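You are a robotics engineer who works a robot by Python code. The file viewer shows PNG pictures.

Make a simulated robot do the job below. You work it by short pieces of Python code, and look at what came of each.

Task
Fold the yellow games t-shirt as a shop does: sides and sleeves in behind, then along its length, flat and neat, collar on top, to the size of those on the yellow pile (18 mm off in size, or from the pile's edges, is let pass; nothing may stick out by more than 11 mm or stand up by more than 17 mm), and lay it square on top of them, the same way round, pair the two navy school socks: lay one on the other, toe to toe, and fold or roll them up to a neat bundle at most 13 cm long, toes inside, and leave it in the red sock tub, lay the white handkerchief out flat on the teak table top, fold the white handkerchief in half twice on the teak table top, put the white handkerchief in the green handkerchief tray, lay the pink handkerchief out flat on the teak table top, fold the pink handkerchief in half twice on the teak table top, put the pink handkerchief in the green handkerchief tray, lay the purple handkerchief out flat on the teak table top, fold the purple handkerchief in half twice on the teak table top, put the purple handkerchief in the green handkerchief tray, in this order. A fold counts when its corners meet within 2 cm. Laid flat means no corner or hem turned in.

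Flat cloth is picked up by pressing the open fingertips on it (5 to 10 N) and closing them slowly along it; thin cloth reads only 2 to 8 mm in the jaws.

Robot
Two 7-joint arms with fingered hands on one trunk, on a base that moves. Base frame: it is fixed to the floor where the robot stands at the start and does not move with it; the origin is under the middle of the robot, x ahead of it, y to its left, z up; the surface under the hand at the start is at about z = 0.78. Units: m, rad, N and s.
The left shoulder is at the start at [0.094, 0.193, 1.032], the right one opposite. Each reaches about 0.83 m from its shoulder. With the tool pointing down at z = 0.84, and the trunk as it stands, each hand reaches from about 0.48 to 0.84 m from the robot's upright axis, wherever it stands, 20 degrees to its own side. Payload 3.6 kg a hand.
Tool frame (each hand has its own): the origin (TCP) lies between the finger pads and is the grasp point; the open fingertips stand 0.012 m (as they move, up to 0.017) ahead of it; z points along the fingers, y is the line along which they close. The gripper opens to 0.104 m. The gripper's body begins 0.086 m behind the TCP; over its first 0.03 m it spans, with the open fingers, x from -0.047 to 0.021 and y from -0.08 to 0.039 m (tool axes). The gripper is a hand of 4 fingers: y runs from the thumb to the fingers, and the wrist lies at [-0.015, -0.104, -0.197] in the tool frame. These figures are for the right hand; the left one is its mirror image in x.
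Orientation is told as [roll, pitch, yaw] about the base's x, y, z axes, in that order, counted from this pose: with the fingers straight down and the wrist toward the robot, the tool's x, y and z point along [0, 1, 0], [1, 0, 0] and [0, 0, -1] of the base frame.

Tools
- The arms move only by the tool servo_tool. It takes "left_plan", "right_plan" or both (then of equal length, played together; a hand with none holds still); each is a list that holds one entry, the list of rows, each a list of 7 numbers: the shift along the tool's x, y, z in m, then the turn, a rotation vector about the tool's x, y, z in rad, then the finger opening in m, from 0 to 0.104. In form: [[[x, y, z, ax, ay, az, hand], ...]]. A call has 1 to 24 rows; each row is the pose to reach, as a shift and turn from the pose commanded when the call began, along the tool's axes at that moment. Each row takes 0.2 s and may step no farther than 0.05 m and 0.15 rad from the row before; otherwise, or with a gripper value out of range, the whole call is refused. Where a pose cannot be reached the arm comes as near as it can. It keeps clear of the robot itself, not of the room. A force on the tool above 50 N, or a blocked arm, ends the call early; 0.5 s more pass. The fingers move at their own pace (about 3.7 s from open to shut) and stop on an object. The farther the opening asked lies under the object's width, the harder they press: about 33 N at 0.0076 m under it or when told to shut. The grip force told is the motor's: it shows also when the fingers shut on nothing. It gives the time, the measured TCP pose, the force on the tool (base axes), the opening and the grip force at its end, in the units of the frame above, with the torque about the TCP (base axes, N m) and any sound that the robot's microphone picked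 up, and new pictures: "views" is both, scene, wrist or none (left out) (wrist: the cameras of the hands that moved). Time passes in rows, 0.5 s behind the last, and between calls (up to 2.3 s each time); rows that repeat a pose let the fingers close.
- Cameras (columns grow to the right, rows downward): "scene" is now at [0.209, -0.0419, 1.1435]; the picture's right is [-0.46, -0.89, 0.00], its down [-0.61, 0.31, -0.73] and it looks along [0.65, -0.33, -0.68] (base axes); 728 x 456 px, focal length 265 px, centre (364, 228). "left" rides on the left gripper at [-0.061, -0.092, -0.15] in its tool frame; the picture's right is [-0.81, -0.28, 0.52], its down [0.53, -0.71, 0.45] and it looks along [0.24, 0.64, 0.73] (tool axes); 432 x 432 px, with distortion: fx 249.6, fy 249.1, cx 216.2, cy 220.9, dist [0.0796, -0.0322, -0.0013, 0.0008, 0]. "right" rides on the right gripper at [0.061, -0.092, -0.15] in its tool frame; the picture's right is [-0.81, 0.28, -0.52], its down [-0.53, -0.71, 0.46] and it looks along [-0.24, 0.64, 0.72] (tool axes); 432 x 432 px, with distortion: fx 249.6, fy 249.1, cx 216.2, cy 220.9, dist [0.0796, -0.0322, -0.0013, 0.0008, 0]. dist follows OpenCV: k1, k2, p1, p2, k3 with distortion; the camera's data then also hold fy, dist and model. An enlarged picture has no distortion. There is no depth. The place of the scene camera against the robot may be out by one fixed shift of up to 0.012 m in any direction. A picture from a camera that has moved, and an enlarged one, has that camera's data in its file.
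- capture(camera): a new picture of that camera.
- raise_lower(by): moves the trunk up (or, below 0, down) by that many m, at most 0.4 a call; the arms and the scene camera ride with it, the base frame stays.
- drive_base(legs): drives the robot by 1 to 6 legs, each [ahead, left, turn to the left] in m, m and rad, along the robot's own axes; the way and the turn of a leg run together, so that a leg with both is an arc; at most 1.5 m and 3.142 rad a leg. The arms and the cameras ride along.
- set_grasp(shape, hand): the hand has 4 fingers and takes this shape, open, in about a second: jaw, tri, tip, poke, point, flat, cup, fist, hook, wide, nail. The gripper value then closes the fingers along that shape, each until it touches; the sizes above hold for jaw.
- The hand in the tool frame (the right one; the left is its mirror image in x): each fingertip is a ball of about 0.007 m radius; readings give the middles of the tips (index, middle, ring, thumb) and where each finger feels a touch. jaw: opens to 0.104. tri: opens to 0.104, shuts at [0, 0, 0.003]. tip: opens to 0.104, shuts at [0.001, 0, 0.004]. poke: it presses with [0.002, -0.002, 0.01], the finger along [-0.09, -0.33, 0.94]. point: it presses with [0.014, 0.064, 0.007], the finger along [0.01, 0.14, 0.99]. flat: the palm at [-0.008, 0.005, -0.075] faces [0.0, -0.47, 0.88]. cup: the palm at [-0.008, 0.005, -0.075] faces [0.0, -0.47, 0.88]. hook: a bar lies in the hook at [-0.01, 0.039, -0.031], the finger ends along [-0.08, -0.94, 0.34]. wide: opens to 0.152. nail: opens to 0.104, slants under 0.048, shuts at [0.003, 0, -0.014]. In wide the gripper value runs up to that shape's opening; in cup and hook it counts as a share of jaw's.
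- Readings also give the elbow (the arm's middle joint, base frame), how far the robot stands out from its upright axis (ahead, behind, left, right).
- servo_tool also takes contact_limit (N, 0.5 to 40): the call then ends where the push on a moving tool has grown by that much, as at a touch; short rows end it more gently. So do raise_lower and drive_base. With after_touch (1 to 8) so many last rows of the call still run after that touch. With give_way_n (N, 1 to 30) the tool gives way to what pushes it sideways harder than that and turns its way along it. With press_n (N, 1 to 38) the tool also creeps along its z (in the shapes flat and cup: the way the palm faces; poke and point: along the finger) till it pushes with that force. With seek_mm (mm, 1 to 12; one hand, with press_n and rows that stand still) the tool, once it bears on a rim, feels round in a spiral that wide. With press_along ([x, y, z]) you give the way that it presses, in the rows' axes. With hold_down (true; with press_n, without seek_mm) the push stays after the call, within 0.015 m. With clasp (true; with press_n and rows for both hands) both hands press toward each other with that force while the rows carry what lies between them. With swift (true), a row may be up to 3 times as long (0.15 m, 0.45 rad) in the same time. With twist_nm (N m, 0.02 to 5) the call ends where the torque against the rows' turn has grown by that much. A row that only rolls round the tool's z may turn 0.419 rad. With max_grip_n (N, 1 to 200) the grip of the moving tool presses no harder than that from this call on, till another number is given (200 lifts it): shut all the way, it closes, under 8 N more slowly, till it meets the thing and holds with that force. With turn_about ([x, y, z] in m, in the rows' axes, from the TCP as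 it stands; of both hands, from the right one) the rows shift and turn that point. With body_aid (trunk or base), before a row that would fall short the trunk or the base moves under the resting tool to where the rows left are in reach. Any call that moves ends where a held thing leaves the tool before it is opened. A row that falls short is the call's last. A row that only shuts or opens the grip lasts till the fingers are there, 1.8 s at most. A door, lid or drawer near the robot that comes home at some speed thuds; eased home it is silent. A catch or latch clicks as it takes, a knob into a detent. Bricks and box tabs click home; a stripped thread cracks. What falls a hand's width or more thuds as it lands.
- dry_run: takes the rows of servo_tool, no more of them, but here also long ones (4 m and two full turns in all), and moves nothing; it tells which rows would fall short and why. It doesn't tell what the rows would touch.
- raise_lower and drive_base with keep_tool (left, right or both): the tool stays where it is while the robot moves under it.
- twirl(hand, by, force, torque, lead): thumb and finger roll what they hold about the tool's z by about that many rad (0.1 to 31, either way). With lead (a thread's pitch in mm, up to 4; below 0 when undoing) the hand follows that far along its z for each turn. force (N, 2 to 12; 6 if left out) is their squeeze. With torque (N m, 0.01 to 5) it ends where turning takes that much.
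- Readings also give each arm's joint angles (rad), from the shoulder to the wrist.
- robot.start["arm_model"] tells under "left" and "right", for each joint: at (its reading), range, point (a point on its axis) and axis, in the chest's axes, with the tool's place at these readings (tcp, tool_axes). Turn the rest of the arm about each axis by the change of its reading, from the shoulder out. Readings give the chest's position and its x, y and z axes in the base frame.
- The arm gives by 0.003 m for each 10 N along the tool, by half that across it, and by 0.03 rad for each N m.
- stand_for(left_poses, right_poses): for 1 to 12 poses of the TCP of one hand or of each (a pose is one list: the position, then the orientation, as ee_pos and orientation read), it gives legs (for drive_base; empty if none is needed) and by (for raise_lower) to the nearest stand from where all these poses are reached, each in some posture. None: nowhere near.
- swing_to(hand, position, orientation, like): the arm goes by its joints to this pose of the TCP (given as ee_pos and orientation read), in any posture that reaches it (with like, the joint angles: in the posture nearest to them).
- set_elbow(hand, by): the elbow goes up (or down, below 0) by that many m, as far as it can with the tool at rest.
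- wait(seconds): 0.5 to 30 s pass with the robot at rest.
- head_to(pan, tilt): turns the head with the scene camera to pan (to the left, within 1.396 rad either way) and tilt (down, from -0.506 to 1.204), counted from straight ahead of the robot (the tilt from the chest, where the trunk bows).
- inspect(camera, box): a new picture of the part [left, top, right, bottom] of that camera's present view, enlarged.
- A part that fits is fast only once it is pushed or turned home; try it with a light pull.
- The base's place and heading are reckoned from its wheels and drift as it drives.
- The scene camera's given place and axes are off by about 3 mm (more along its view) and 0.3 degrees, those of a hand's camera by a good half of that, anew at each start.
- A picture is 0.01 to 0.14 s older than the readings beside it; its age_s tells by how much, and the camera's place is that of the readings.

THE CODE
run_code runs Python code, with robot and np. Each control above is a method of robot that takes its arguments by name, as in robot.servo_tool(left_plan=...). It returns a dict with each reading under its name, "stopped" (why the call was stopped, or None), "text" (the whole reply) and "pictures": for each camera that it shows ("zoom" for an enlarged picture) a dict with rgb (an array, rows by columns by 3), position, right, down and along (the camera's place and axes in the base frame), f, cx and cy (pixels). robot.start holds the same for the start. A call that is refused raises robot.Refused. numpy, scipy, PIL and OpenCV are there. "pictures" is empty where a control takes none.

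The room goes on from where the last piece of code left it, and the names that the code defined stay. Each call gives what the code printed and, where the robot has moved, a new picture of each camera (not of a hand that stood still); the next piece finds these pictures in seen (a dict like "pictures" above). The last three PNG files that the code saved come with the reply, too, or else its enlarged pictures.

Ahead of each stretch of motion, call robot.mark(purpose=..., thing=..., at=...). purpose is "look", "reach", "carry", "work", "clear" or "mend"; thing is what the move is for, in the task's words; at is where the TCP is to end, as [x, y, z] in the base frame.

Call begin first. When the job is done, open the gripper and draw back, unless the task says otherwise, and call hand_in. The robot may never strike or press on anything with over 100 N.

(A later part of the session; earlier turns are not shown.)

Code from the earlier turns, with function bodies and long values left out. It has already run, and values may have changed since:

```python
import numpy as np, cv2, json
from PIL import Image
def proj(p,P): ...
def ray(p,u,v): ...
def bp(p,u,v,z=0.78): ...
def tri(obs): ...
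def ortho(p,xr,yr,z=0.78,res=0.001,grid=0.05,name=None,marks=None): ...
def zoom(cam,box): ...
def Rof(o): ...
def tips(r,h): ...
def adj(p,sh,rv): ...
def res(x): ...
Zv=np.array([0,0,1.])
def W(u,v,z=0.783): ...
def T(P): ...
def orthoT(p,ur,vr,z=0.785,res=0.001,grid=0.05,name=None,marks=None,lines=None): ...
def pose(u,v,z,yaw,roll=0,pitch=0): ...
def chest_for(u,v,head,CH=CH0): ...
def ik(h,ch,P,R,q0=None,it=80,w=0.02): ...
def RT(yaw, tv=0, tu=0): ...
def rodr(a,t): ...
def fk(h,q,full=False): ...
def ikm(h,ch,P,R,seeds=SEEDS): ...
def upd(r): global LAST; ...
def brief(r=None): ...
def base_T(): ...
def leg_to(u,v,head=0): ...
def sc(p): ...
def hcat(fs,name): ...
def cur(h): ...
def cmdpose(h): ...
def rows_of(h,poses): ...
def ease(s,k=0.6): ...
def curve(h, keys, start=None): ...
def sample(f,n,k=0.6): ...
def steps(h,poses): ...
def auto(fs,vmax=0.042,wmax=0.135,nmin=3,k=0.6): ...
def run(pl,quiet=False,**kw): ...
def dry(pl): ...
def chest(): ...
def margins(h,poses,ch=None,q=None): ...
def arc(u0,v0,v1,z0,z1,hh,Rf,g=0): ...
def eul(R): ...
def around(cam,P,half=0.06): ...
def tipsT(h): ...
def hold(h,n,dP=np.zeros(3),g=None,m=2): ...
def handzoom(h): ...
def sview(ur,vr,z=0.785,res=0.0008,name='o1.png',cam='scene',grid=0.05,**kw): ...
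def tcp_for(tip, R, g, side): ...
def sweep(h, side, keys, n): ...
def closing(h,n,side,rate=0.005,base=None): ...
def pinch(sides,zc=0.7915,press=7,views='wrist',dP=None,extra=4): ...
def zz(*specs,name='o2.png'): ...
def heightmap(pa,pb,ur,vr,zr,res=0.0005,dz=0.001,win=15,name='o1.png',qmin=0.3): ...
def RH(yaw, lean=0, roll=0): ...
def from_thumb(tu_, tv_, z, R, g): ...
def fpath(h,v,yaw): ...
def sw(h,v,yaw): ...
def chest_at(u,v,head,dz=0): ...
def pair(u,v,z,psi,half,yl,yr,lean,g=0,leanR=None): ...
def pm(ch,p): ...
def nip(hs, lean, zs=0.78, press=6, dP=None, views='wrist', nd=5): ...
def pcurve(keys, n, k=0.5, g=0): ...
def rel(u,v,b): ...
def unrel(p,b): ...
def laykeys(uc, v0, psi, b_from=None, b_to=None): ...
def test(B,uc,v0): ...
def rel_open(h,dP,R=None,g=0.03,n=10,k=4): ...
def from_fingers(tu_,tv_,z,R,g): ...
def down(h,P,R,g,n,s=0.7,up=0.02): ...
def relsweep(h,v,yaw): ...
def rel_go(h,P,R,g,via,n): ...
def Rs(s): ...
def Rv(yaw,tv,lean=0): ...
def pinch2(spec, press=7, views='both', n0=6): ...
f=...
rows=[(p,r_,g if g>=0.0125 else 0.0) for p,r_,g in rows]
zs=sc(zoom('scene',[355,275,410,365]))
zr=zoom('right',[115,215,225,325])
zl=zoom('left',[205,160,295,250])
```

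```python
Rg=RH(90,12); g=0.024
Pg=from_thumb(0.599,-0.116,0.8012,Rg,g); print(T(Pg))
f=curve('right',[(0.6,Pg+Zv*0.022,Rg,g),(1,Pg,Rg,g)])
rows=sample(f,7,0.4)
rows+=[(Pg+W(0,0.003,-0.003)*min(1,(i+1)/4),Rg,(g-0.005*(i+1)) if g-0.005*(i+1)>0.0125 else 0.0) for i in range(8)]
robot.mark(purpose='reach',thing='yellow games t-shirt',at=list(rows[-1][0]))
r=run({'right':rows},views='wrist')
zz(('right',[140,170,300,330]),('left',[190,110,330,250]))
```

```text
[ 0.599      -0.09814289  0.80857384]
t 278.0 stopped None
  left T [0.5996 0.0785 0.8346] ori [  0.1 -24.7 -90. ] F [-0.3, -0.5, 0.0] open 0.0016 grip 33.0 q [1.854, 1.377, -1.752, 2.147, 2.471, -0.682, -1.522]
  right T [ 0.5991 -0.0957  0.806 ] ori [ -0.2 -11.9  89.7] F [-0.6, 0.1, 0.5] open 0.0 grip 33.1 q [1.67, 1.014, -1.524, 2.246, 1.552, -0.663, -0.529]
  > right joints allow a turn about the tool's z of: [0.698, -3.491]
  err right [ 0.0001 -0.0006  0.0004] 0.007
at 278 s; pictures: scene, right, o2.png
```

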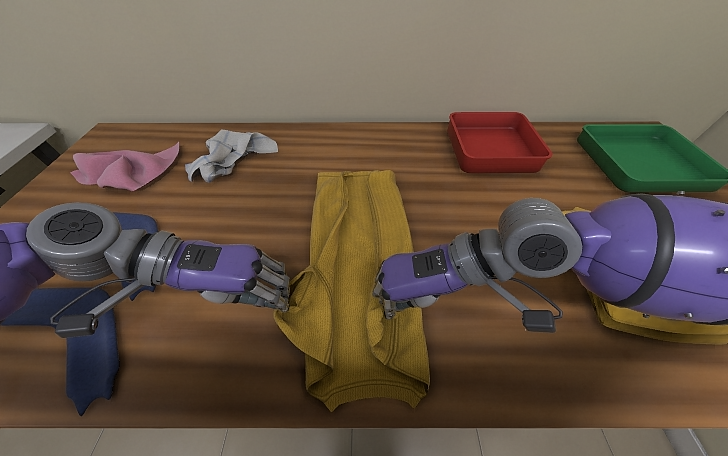

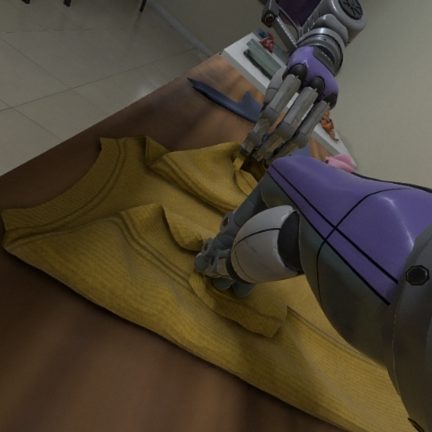

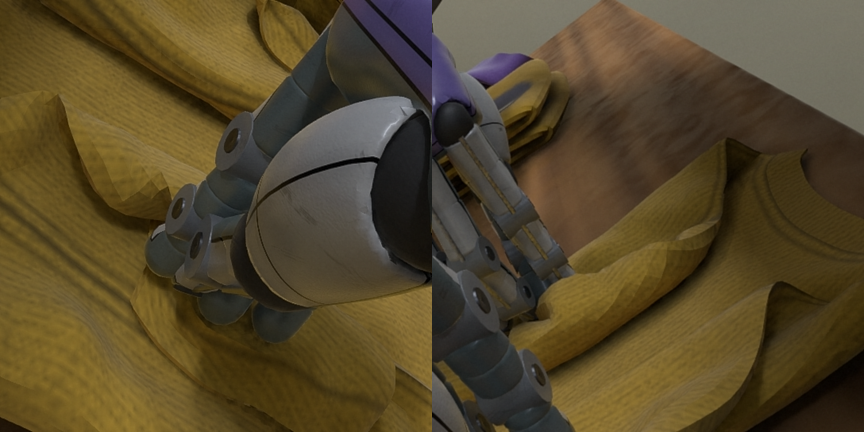

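```python
Rg=RH(90,24); g=0.046
Pg=from_thumb(0.610,-0.130,0.806,Rg,g); print(T(Pg))
P,R=cur('right')
f=curve('right',[(0.35,P+W(0.002,0,0.026),RH(90,15),0.016),(0.75,Pg+Zv*0.014,RH(90,22),g),(1,Pg,Rg,g)],start=(P,R,0.0))
rows=[f((i+1)/10) for i in range(10)]; rows=[(p,r_,g_ if g_>=0.0125 else 0.0) for p,r_,g_ in rows]
r=dry({'right':rows})
robot.mark(purpose='mend',thing='yellow games t-shirt',at=list(rows[-1][0]))
r=run({'right':rows},views='both')
zz(('right',[120,170,300,350]),('left',[190,110,330,250]))
print(np.round(tipsT('right'),4))
```

```text
[ 0.61       -0.10401721  0.82139951]
every row is in reach
right fingertips at the last pose, as now bent (base frame): [[0.554, -0.258, 0.818], [0.571, -0.268, 0.816], [0.587, -0.272, 0.821], [0.563, -0.261, 0.82]]
t 280.6 stopped None
  left T [0.5997 0.0786 0.8346] ori [  0.1 -24.7 -90. ] F [-0.3, -0.3, 0.1] open 0.0016 grip 32.5 q [1.855, 1.377, -1.751, 2.149, 2.471, -0.684, -1.52]
  right T [ 0.6103 -0.1036  0.8203] ori [ -0.1 -24.2  90.1] F [-0.6, -0.1, 0.6] open 0.0443 grip 0.0 q [1.532, 1.1, -1.405, 2.164, 2.004, -0.581, -1.037]
  > right joints allow a turn about the tool's z of: [0.175, -3.142]
  err right [ 0.0003  0.0004 -0.0011] 0.004
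[[ 0.6043 -0.0747  0.8287]
 [ 0.6215 -0.0742  0.8289]
 [ 0.637  -0.0762  0.8321]
 [ 0.6102 -0.1302  0.8043]]
at 281 s; pictures: scene, right, o2.png
```

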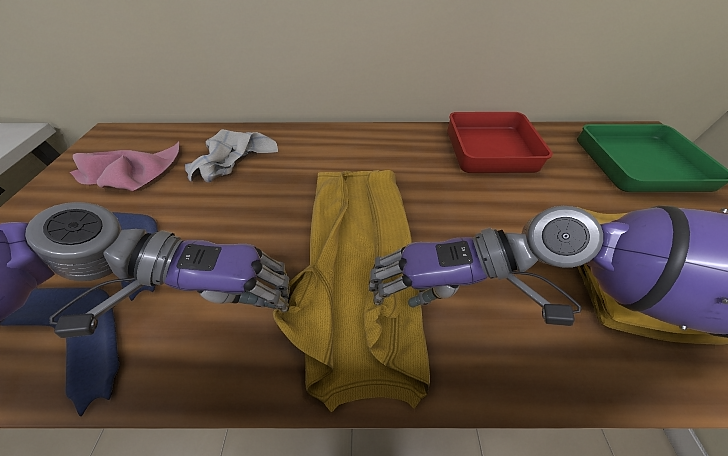

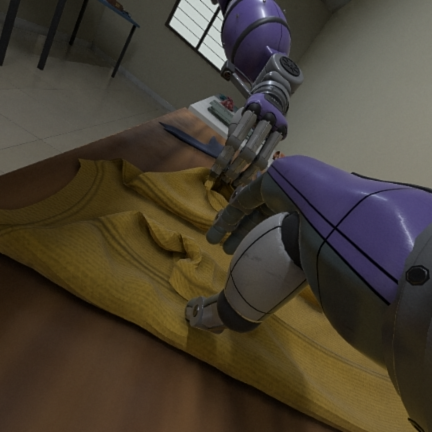

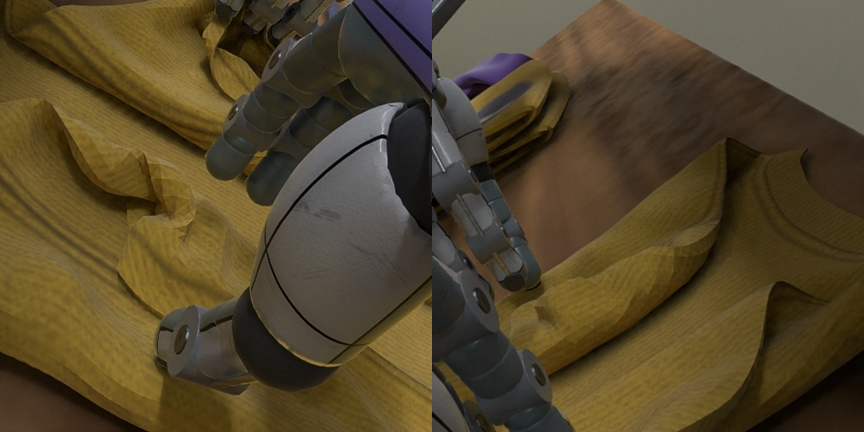

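```python
zs=sc(zoom('scene',[360,280,415,345])); zr=zoom('right',[155,235,235,315])
for n,p in (('a.png',zs),('b.png',zr)):
    I=Image.fromarray(p['rgb']); I=I.resize((I.width*2,I.height*2),Image.BICUBIC); I=Image.fromarray(np.clip(np.array(I)*1.7,0,255).astype(np.uint8)); 
    if n=='a.png': I=I.crop((300,0,1200,912))
    I.save(n); print(p['rgb'].shape)
```

```text
(456, 728, 3)
(432, 432, 3)
at 281 s; pictures: a.png, b.png
```

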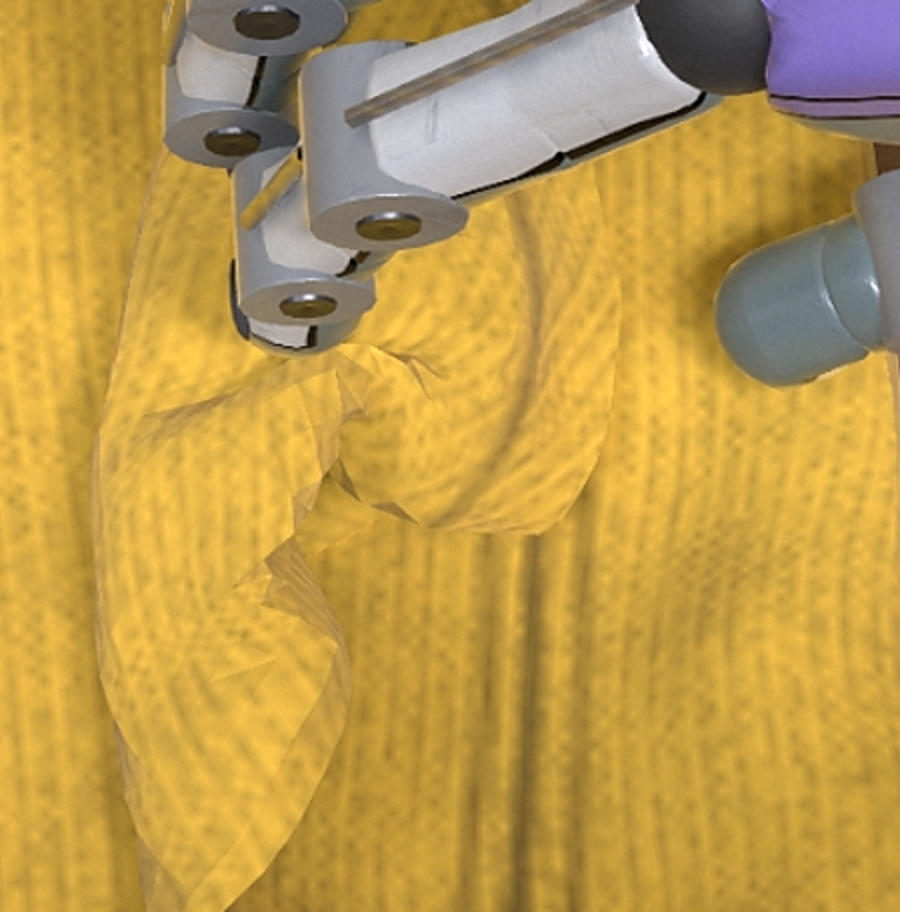

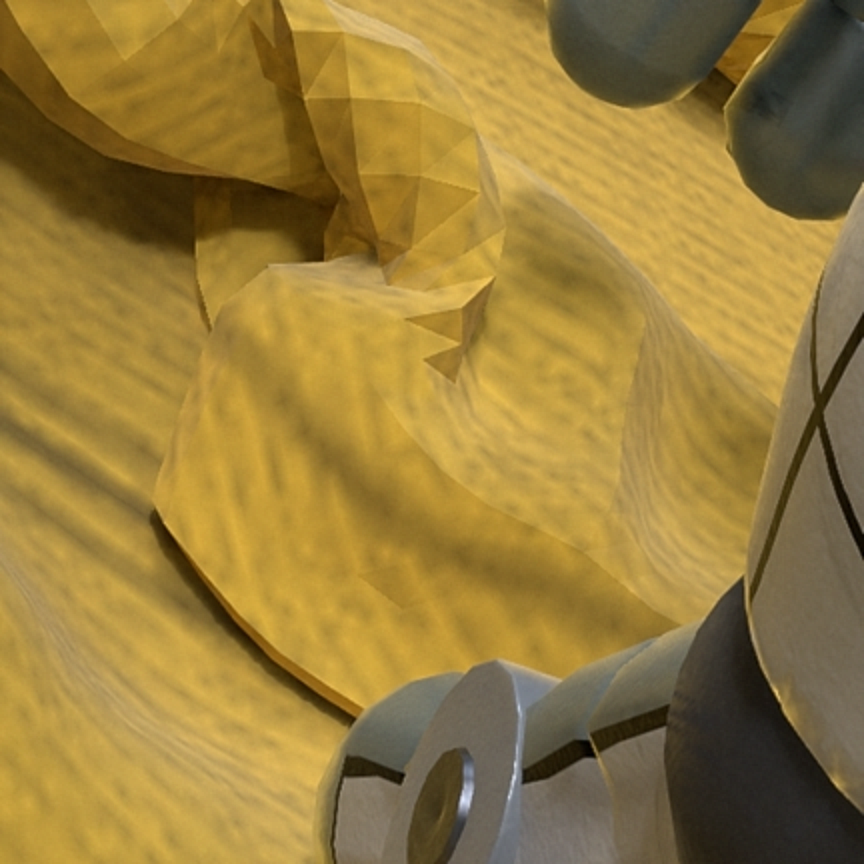

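```python
def A(x,y): return (zs,(x+300)/2,y/2)
def B(x,y): return (zr,x/2,y/2)
for obs in ([A(541,534),B(154,508)],[A(375,506),B(268,265)],[A(415,360),B(490,282)],[A(437,400),B(455,380)],[A(310,555),B(195,180)],[A(380,517),B(210,330)]):
    X,e=tri(obs); print(np.round(T(X),4),np.round(e,4))
```

```text
[ 0.5933 -0.1057  0.7926] [0.0018 0.0018]
[ 0.5936 -0.0864  0.801 ] [0.0018 0.0018]
[ 0.6059 -0.0908  0.8127] [0.0016 0.0016]
[ 0.6061 -0.0938  0.8053] [0.0002 0.0002]
[ 0.5877 -0.0792  0.7995] [0.0028 0.0028]
[ 0.5938 -0.0875  0.7944] [0.0027 0.0027]
at 281 s; pictures: none, as the robot has not moved
```

```python
Rg=RH(90,24); g=0.046
t0=W(*tipsT('right')[3])
f=curve('right',[(0.2,W(0.606,-0.120,0.7968),Rg,g),(0.55,W(0.604,-0.09,0.797),Rg,g),(1,W(0.603,-0.052,0.800),Rg,g)],start=(t0,cur('right')[1],g))
rows=[]
for i in range(9):
    p,R_,g_=f((i+1)/9); rows.append((tcp_for(p,R_,g_,-1),R_,g_))
r=dry({'right':rows})
robot.mark(purpose='work',thing='yellow games t-shirt',at=list(rows[-1][0]))
r=run({'right':rows},views='both')
z=sview((0.46,0.80),(-0.24,0.12),res=0.0005,name='o1.png',grid=0.02)
zz(('right',[120,190,300,370]),('left',[190,110,370,290]))
print(np.round(tipsT('right'),4))
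```

```text
every row is in reach
right fingertips at the last pose, as now bent (base frame): [[0.575, -0.158, 0.824], [0.592, -0.162, 0.824], [0.607, -0.168, 0.828], [0.566, -0.214, 0.801]]
t 282.7 stopped None
  left T [0.5996 0.0787 0.8346] ori [  0.1 -24.7 -90. ] F [-0.4, -0.4, -0.1] open 0.0016 grip 33.2 q [1.857, 1.377, -1.751, 2.149, 2.47, -0.684, -1.52]
  right T [ 0.6032 -0.0262  0.816 ] ori [ -0.1 -24.2  90.1] F [-0.4, -0.1, 0.6] open 0.0446 grip 0.1 q [1.637, 0.876, -1.552, 2.175, 1.616, -0.456, -0.597]
  > right joints allow a turn about the tool's z of: [0.0, -4.712]
  err right [ 0.0002 -0.0001  0.0006] 0.004
[[ 0.5971  0.0027  0.8244]
 [ 0.6143  0.0032  0.8246]
 [ 0.6298  0.0012  0.8278]
 [ 0.603  -0.0527  0.8   ]]
at 283 s; pictures: scene, right, o1.png, o2.png
```

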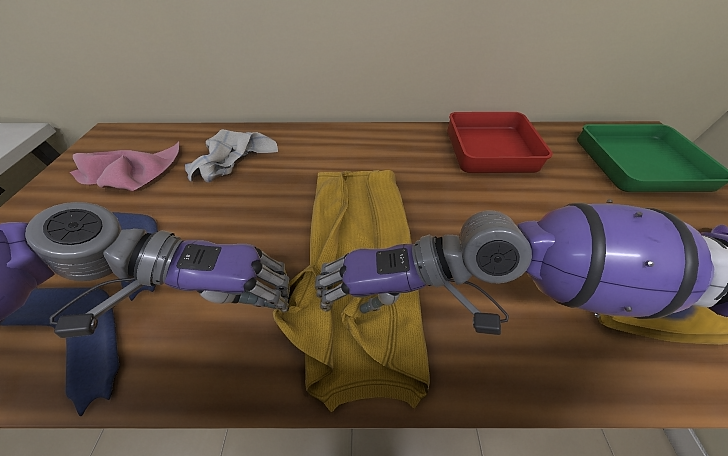

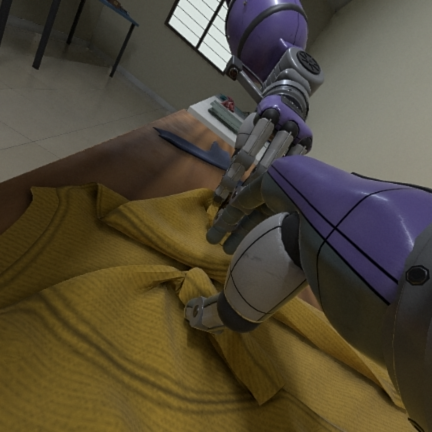

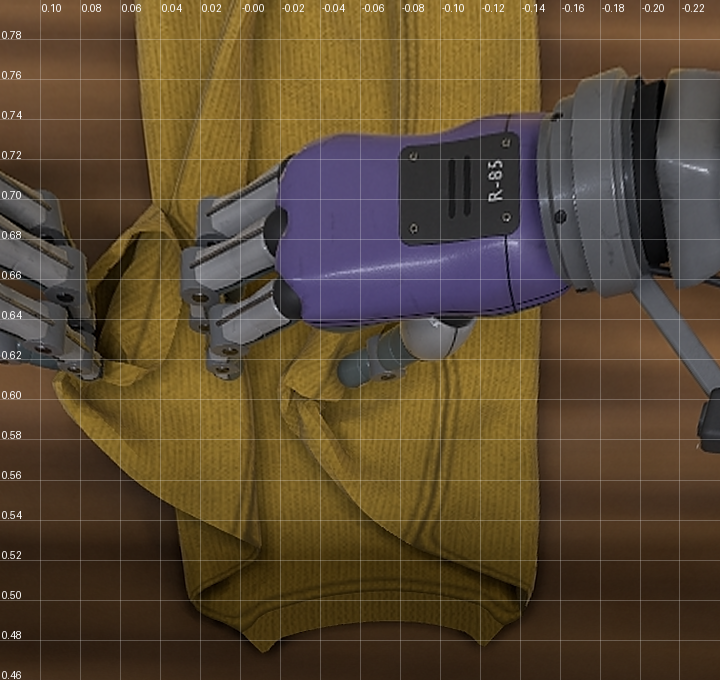

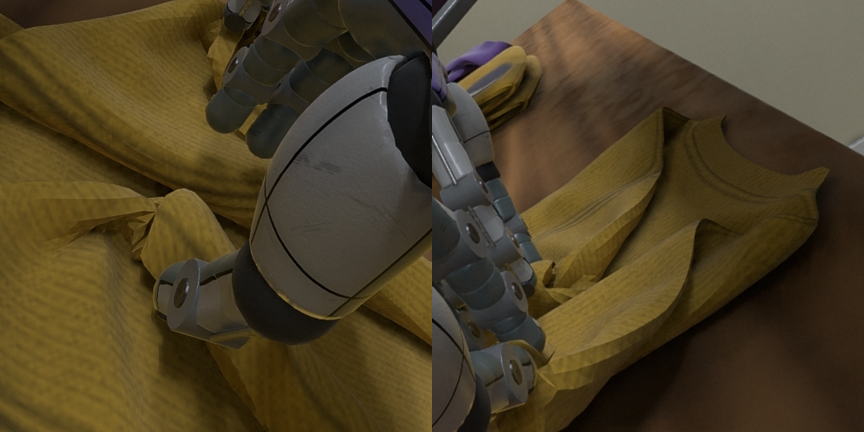

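```python
t0=W(*tipsT('right')[3])
f=curve('right',[(0.5,W(0.604,-0.030,0.7975),RH(90,27),0.036),(1,W(0.606,-0.006,0.799),RH(90,30),0.028)],start=(t0,cur('right')[1],0.046))
rows=[]
for i in range(6):
    p,R_,g_=f((i+1)/6); rows.append((tcp_for(p,R_,g_,-1),R_,g_))
r=dry({'right':rows})
robot.mark(purpose='work',thing='yellow games t-shirt',at=list(rows[-1][0]))
r=run({'right':rows},views='both')
z=sview((0.46,0.80),(-0.24,0.12),res=0.0005,name='o1.png',grid=0.02)
zz(('right',[120,190,300,370]),('left',[190,110,370,290]))
print(np.round(tipsT('right'),4))
```

```text
every row is in reach
right fingertips at the last pose, as now bent (base frame): [[0.588, -0.124, 0.824], [0.604, -0.129, 0.824], [0.619, -0.135, 0.827], [0.579, -0.177, 0.794]]
t 284.6 stopped None
  left T [0.5996 0.0785 0.8346] ori [  0.1 -24.7 -90. ] F [-0.3, -0.4, -0.1] open 0.0016 grip 32.5 q [1.855, 1.377, -1.751, 2.149, 2.47, -0.684, -1.52]
  right T [0.6055 0.0108 0.8128] ori [  0.4 -29.8  90.1] F [0.0, 0.2, 0.5] open 0.0276 grip 0.1 q [1.562, 0.78, -1.522, 2.103, 1.663, -0.386, -0.681]
  > right joints allow a turn about the tool's z of: [0.0, -4.712]
  err right [-0.0005  0.0004  0.0003] 0.009
[[ 0.5991  0.0314  0.8195]
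 [ 0.6169  0.0309  0.8191]
 [ 0.6323  0.0301  0.8236]
 [ 0.6056 -0.0064  0.7989]]
at 285 s; pictures: scene, right, o1.png, o2.png
```

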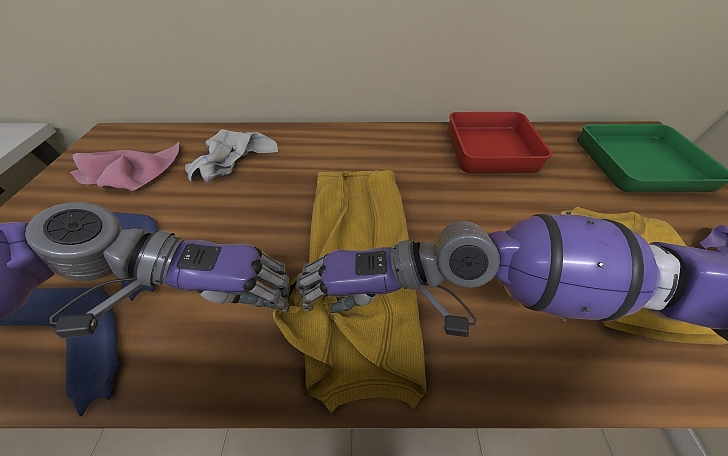

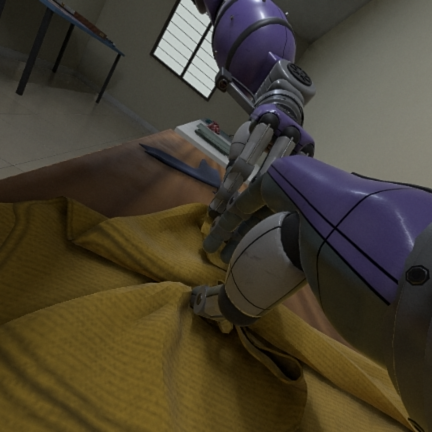

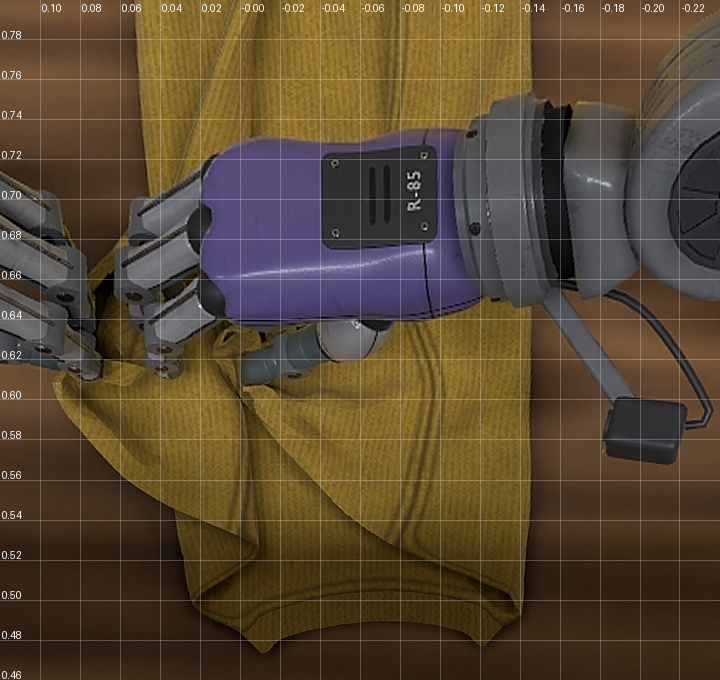

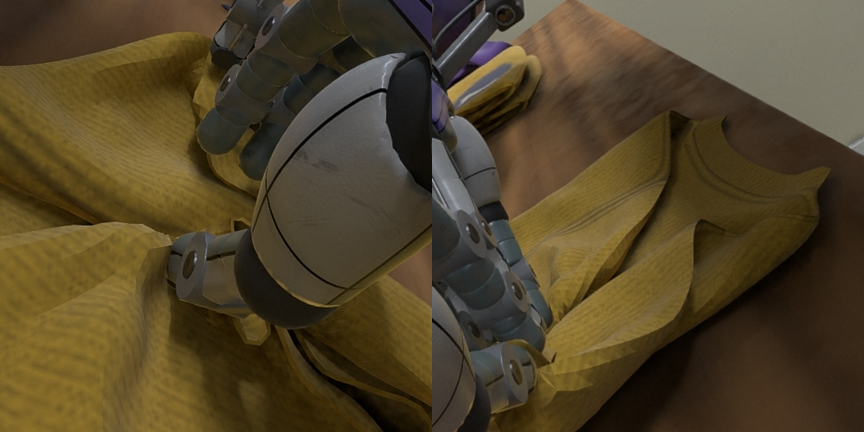

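```python
P,R=cur('right')
Rg=RH(90,3); g=0.026
f=curve('right',[(0.2,P+W(0,-0.003,0.016),RH(90,27),0.028),(0.45,W(0.585,-0.055,0.828),RH(90,10),g),(0.6,W(0.575,-0.088,0.812),Rg,g),(0.7,W(0.573,-0.092,0.7985),Rg,g),(0.76,W(0.573,-0.097,0.7975),Rg,g),(1,W(0.573,-0.120,0.7975),Rg,g)])
rows=[f((i+1)/17) for i in range(17)]
print(steps('right',rows))
r=dry({'right':rows})
if r['text'].startswith('every'):
    robot.mark(purpose='work',thing='yellow games t-shirt',at=list(rows[-1][0]))
    r=run({'right':rows},views='both')
    z=sview((0.46,0.80),(-0.24,0.12),res=0.0005,name='o1.png',grid=0.02)
    zz(('right',[60,150,320,410]),('left',[190,90,370,270]))
    print(np.round(tipsT('right'),4))
```

```text
(np.float64(0.01968748447667499), np.float64(0.06981317007977322))
every row is in reach
right fingertips at the last pose, as now bent (base frame): [[0.519, -0.248, 0.794], [0.536, -0.253, 0.794], [0.551, -0.256, 0.798], [0.513, -0.291, 0.793]]
t 288.5 stopped None
  left T [0.5996 0.0785 0.8346] ori [  0.1 -24.7 -90. ] F [-0.4, -0.3, -0.1] open 0.0006 grip 32.9 q [1.854, 1.375, -1.752, 2.147, 2.471, -0.682, -1.524]
  right T [ 0.5729 -0.1204  0.7976] ori [-0.2 -2.9 89.7] F [0.1, 0.4, 0.8] open 0.0263 grip 0.1 q [1.794, 1.04, -1.663, 2.354, 1.374, -0.749, -0.319]
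  > right joints allow a turn about the tool's z of: [0.349, -4.189]
  err right [-0.0001 -0.0004  0.0001] 0.007
[[ 0.567  -0.0992  0.7943]
 [ 0.5838 -0.0998  0.794 ]
 [ 0.6002 -0.0998  0.7985]
 [ 0.5723 -0.1411  0.7931]]
at 289 s; pictures: scene, right, o1.png, o2.png
```

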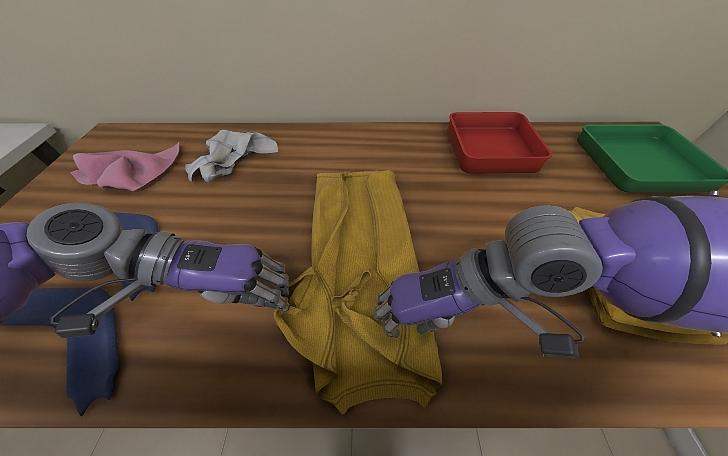

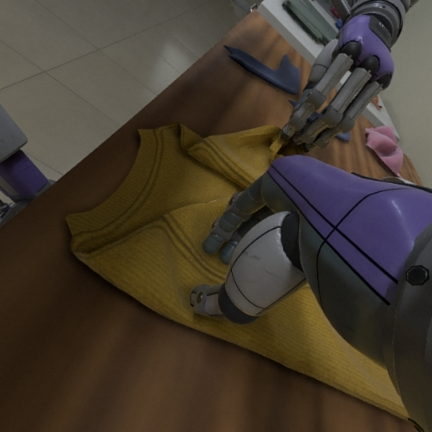

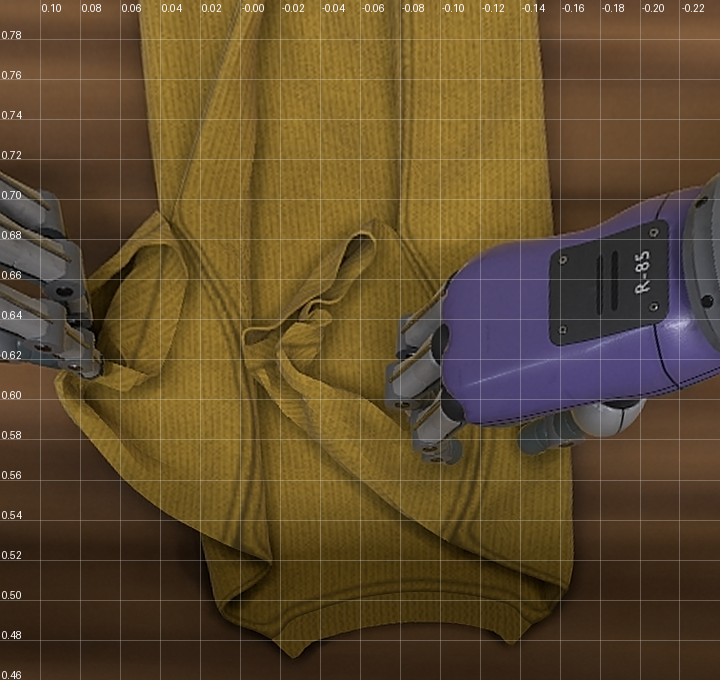

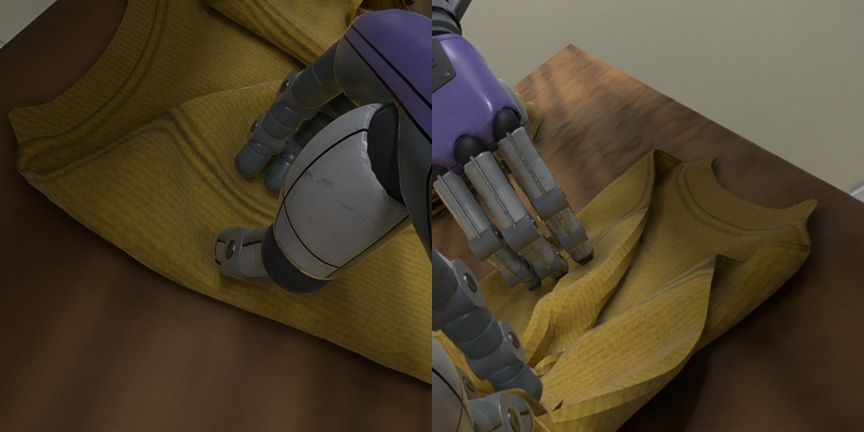

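```python
P,R=cur('right')
fr=curve('right',[(0.2,P+W(0,-0.003,0.025),RH(89,4),0.028),(0.6,W(0.66,-0.20,0.875),RH(66,10),0.04),(1,W(0.76,-0.23,0.885),RH(42,12),0.05)])
fl=curve('left',[(0.22,W(0.60,0.062,0.855),RH(-90,22),0),(0.6,W(0.602,-0.015,0.868),RH(-90,12),0),(1,W(0.604,-0.088,0.822),RH(-90,6),0)])
pl={'left':sample(fl,13,0.4),'right':sample(fr,13,0.4)}
print([steps(h,p) for h,p in pl.items()])
r=dry(pl)
if r['text'].startswith('every'):
    robot.mark(purpose='work',thing='yellow games t-shirt',at=list(pl['left'][-1][0]))
    r=run(pl,views='both')
    z=sview((0.44,1.0),(-0.28,0.18),res=0.0007,name='o1.png')
    zz(('right',[0,100,330,430]),('left',[120,120,420,420]))
```

```text
[(np.float64(0.02185170155324607), np.float64(0.04334319352092481)), (np.float64(0.03690314279142529), np.float64(0.09783231380172565))]
every row is in reach
left fingertips at the last pose, as now bent (base frame): [[0.547, -0.259, 0.819], [0.568, -0.252, 0.821], [0.585, -0.257, 0.823], [0.556, -0.25, 0.825]]
right fingertips at the last pose, as now bent (base frame): [[0.686, -0.411, 0.885], [0.694, -0.426, 0.885], [0.701, -0.441, 0.889], [0.653, -0.435, 0.877]]
t 291.8 stopped None
  left T [ 0.6041 -0.0884  0.8221] ori [ -0.1  -6.2 -89.8] F [-0.3, -0.1, -0.3] open 0.0002 grip 33.2 q [2.197, 0.667, -2.002, 2.213, 1.358, -0.475, 0.014]
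  right T [ 0.7603 -0.2298  0.8845] ori [  0.3 -12.1  42.2] F [-0.5, 0.0, 0.0] open 0.0485 grip 0.1 q [1.95, 1.236, -1.522, 2.091, 1.309, -0.642, 0.197]
  > left joints allow a turn about the tool's z of: [0.0, 0.0]
  > right joints allow a turn about the tool's z of: [2.443, -3.316]
  err left [ 0.0001 -0.0004  0.0001] 0.005
  err right [ 0.0003  0.0002 -0.0005] 0.007
at 292 s; pictures: scene, right, left, o1.png, o2.png
```

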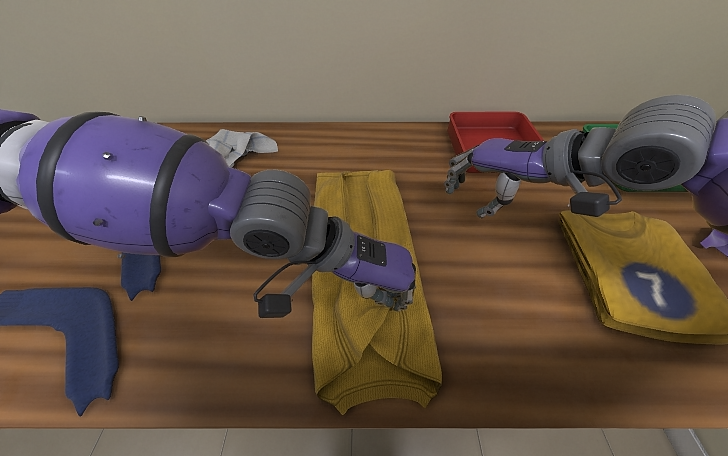

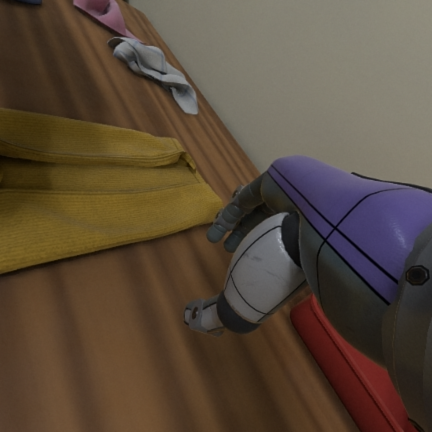

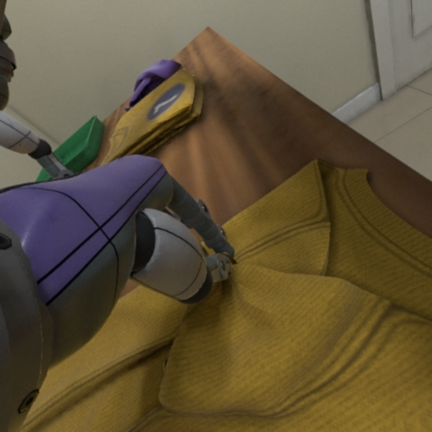

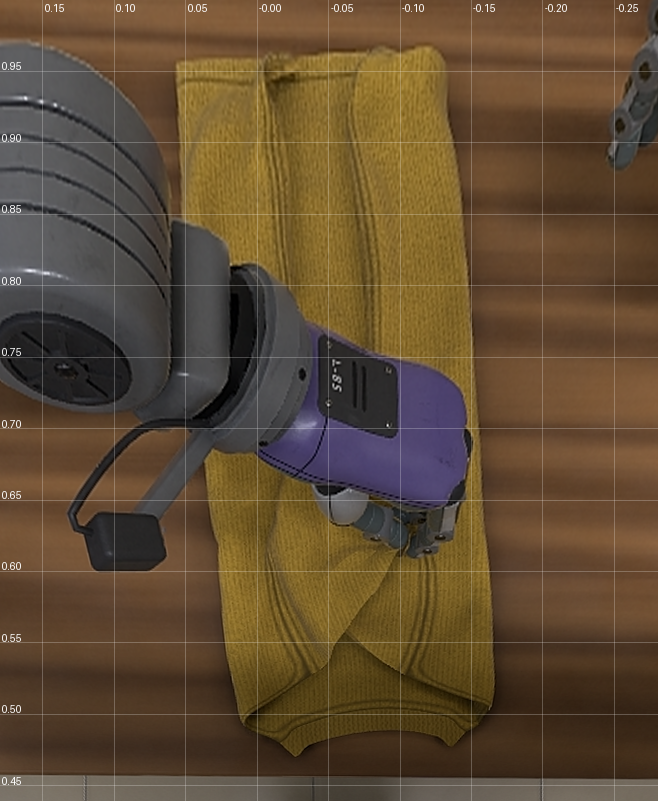

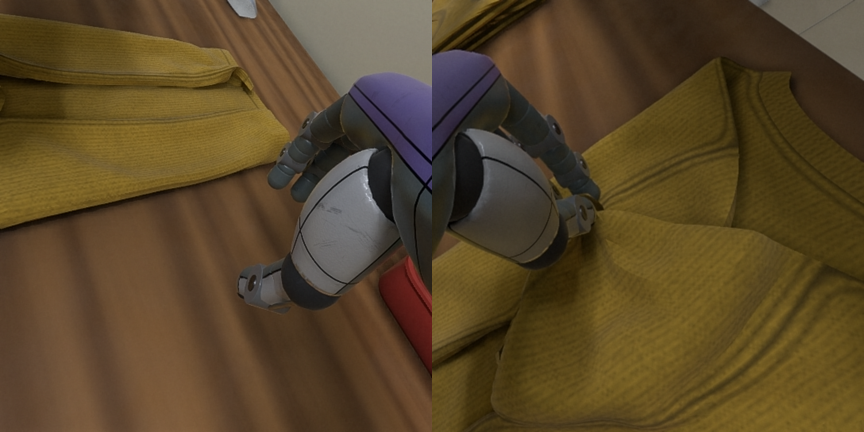

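```python
P,R=cur('left')
P1=W(0.605,-0.095,0.811)
rows=[(P+(P1-P)*s,R,0.0) for s in (0.5,1.0)]
# thumb trails, sweeps on
t0=P1+R@np.array([0,-0.0085,0.0035])
f=curve('left',[(0.22,t0+W(0,0.001,-0.002),RH(-90,9),0.022),(0.42,W(0.606,-0.105,0.8025),RH(-90,13),0.028),(0.58,W(0.607,-0.122,0.806),RH(-90,15),0.03),(0.78,W(0.615,-0.120,0.84),RH(-86,14),0.034),(1,W(0.65,-0.07,0.875),RH(-76,12),0.04)],start=(t0,R,0.003))
for i in range(14):
    p,R_,g_=f((i+1)/14); rows.append((tcp_for(p,R_,g_,-1),R_,max(g_,0.013)))
P2,R2,g2=rows[-1]
f2=curve('left',[(0.4,W(0.70,0.0,0.895),RH(-58,12),0.045),(1,W(0.77,0.12,0.89),RH(-38,12),0.05)],start=(P2,R2,g2))
rows+=[f2(ease((i+1)/7,0.2)) for i in range(7)]
print(steps('left',rows),len(rows))
r=dry({'left':rows})
if r['text'].startswith('every'):
    robot.mark(purpose='clear',thing='yellow games t-shirt',at=list(rows[-1][0]))
    r=run({'left':rows},views='both')
    z=sview((0.44,1.0),(-0.28,0.18),res=0.0007,name='o1.png'); Image.fromarray(z['rgb']).save('o3.png')
    zz(('right',[0,100,230,330]),('left',[190,90,420,320]))
```

```text
(np.float64(0.038749606473307434), np.float64(0.11705617519644752)) 23
every row is in reach
left fingertips at the last pose, as now bent (base frame): [[0.777, -0.107, 0.888], [0.784, -0.087, 0.889], [0.798, -0.076, 0.89], [0.774, -0.093, 0.892]]
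t 296.8 stopped None
  left T [0.7698 0.1204 0.8901] ori [ -0.3 -11.9 -37.8] F [-0.5, -0.3, -0.1] open 0.049 grip 0.1 q [2.183, 1.229, -1.789, 2.093, 1.218, -0.592, 0.38]
  right T [ 0.7602 -0.2293  0.8843] ori [  0.2 -12.1  42.3] F [-0.3, -0.1, 0.3] open 0.0485 grip 0.1 q [1.941, 1.232, -1.527, 2.089, 1.3, -0.635, 0.199]
  > left joints allow a turn about the tool's z of: [0.0, -2.443]
  err left [-0.0002  0.0004  0.0001] 0.006
at 297 s; pictures: scene, left, o1.png, o3.png, o2.png
```

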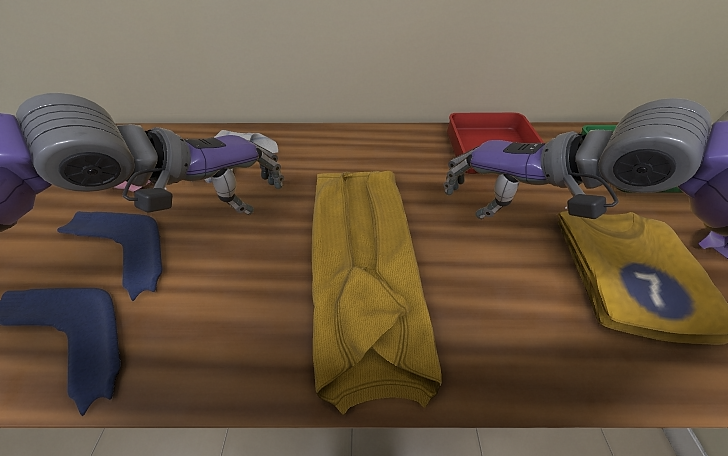

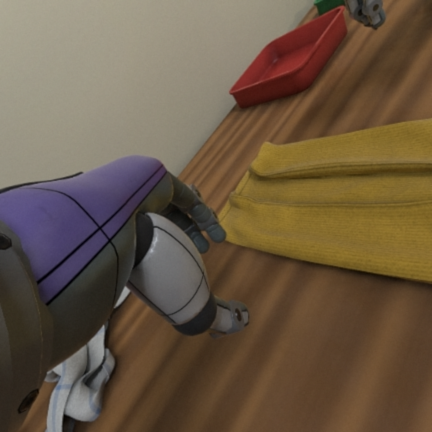

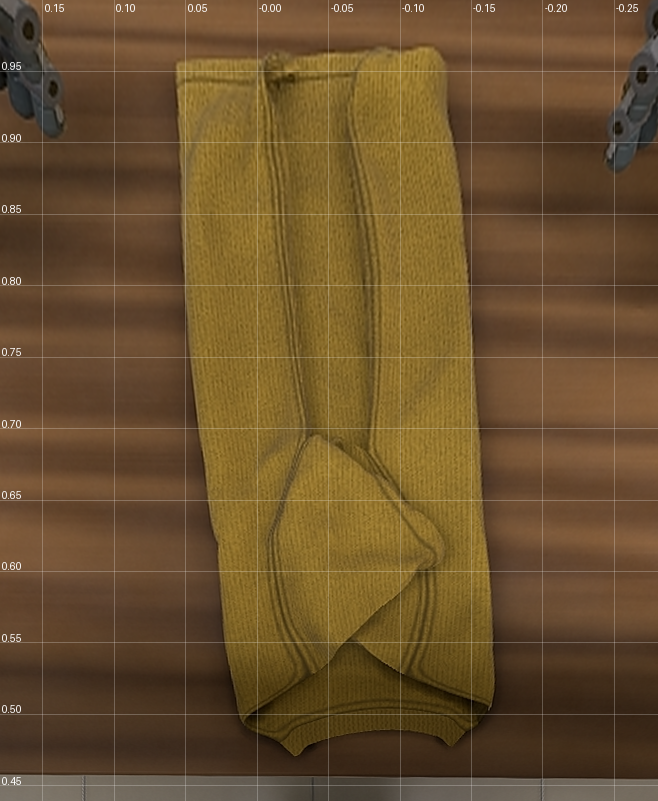

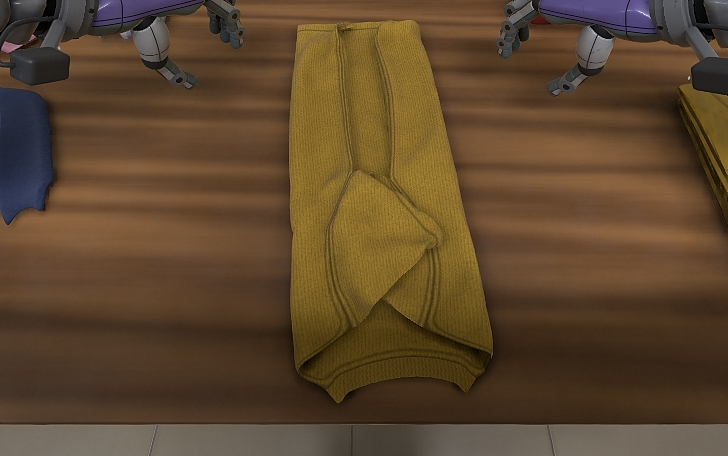

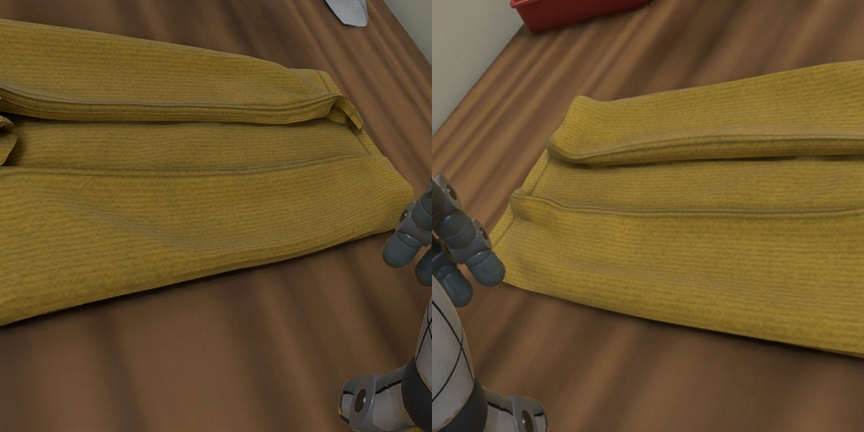

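```python
z=sview((0.86,1.0),(-0.17,0.09),res=0.0003,name='o1.png',grid=0.02)
zs=sc(zoom('scene',[305,160,405,210]))
zr=zoom('right',[150,125,240,235]); zl=zoom('left',[205,130,295,250])
I=Image.fromarray(np.clip(zs['rgb']*1.5,0,255).astype(np.uint8)); I.save('o3.png')
Image.fromarray(np.clip(np.hstack([zr['rgb'],zl['rgb']])*1.6,0,255).astype(np.uint8)).resize((1296,648),Image.BICUBIC).save('o2.png')
```

```text
at 297 s; pictures: o1.png, o3.png, o2.png
```

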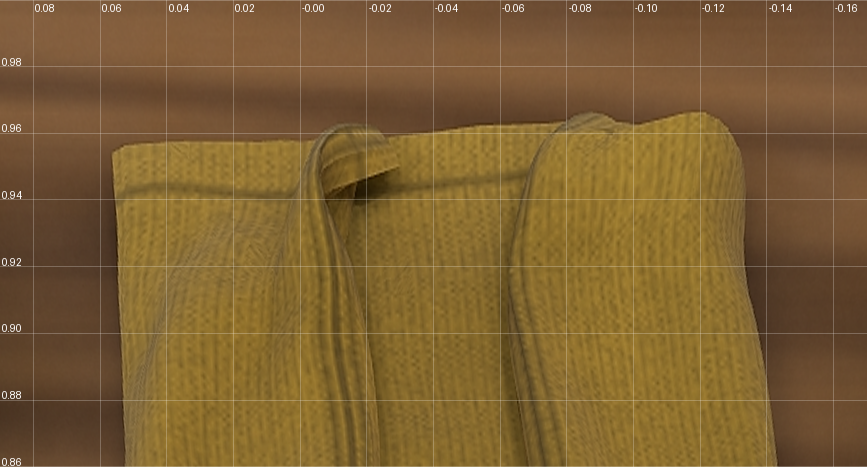

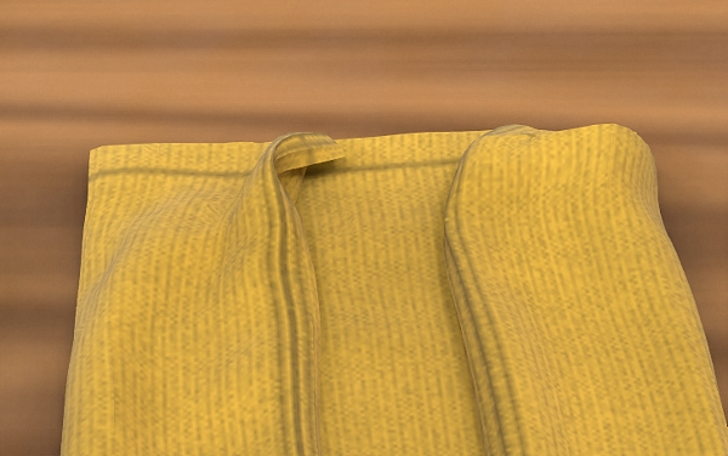

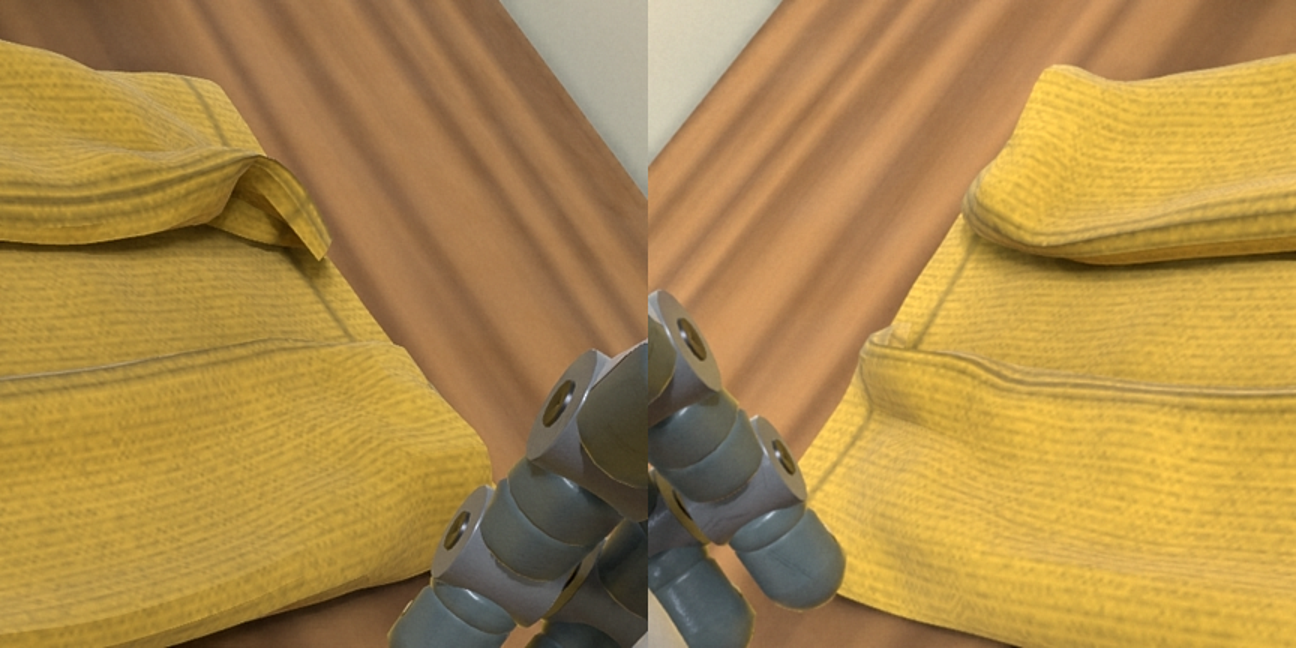

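```python
g=0.046
Rl=RH(-12,0); Rr=RH(19,0)
Pl=from_fingers(0.941,0.021,0.812,Rl,g); Pr=from_fingers(0.945,-0.092,0.816,Rr,g)
fl=curve('left',[(0.7,Pl+W(-0.012,0.006,0.028),RH(-15,2),g),(1,Pl,Rl,g)])
fr=curve('right',[(0.7,Pr+W(-0.012,-0.008,0.026),RH(22,2),g),(1,Pr,Rr,g)])
pl=auto({'left':fl,'right':fr},vmax=0.035)
print(len(pl['left']),T(Pl),T(Pr))
r=dry(pl)
if r['text'].startswith('every'):
    robot.mark(purpose='reach',thing='yellow games t-shirt',at=list(Pr))
    r=run(pl,views='both')
    zz(('right',[110,170,310,370]),('left',[120,170,320,370]))
    print(np.round(tipsT('left'),4),np.round(tipsT('right'),4))
```

```text
11 [0.91165557 0.02723735 0.8155    ] [ 0.91663444 -0.10176704  0.8195    ]
every row is in reach
left fingertips at the last pose, as now bent (base frame): [[0.911, -0.24, 0.812], [0.919, -0.225, 0.812], [0.927, -0.21, 0.816], [0.856, -0.204, 0.813]]
right fingertips at the last pose, as now bent (base frame): [[0.886, -0.338, 0.815], [0.888, -0.355, 0.815], [0.89, -0.371, 0.819], [0.823, -0.347, 0.816]]
t 299.5 stopped None
  left T [0.9121 0.0267 0.8163] ori [  0.1  -0.4 -12. ] F [-0.1, 0.1, 0.3] open 0.0466 grip 0.1 q [2.082, 0.513, -1.792, 1.398, 1.035, -0.859, 0.942]
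  right T [ 0.917  -0.103   0.8194] ori [-0.3  0.1 18.7] F [-0.5, 0.0, 0.1] open 0.0458 grip 0.0 q [1.941, 0.421, -1.545, 1.3, 1.007, -0.946, 0.703]
  > left joints allow a turn about the tool's z of: [1.222, -1.571]
  > right joints allow a turn about the tool's z of: [1.396, -1.047]
  err left [ 0.0005 -0.0006  0.0008] 0.007
  err right [ 0.0003 -0.0012 -0.0001] 0.008
[[0.9398 0.0149 0.8123]
 [0.9428 0.0314 0.8126]
 [0.9488 0.0476 0.8164]
 [0.8819 0.0333 0.8137]] [[ 0.9433 -0.0883  0.8151]
 [ 0.9488 -0.1043  0.8151]
 [ 0.9554 -0.1189  0.8188]
 [ 0.8885 -0.1124  0.8165]]
at 299 s; pictures: scene, right, left, o2.png
```

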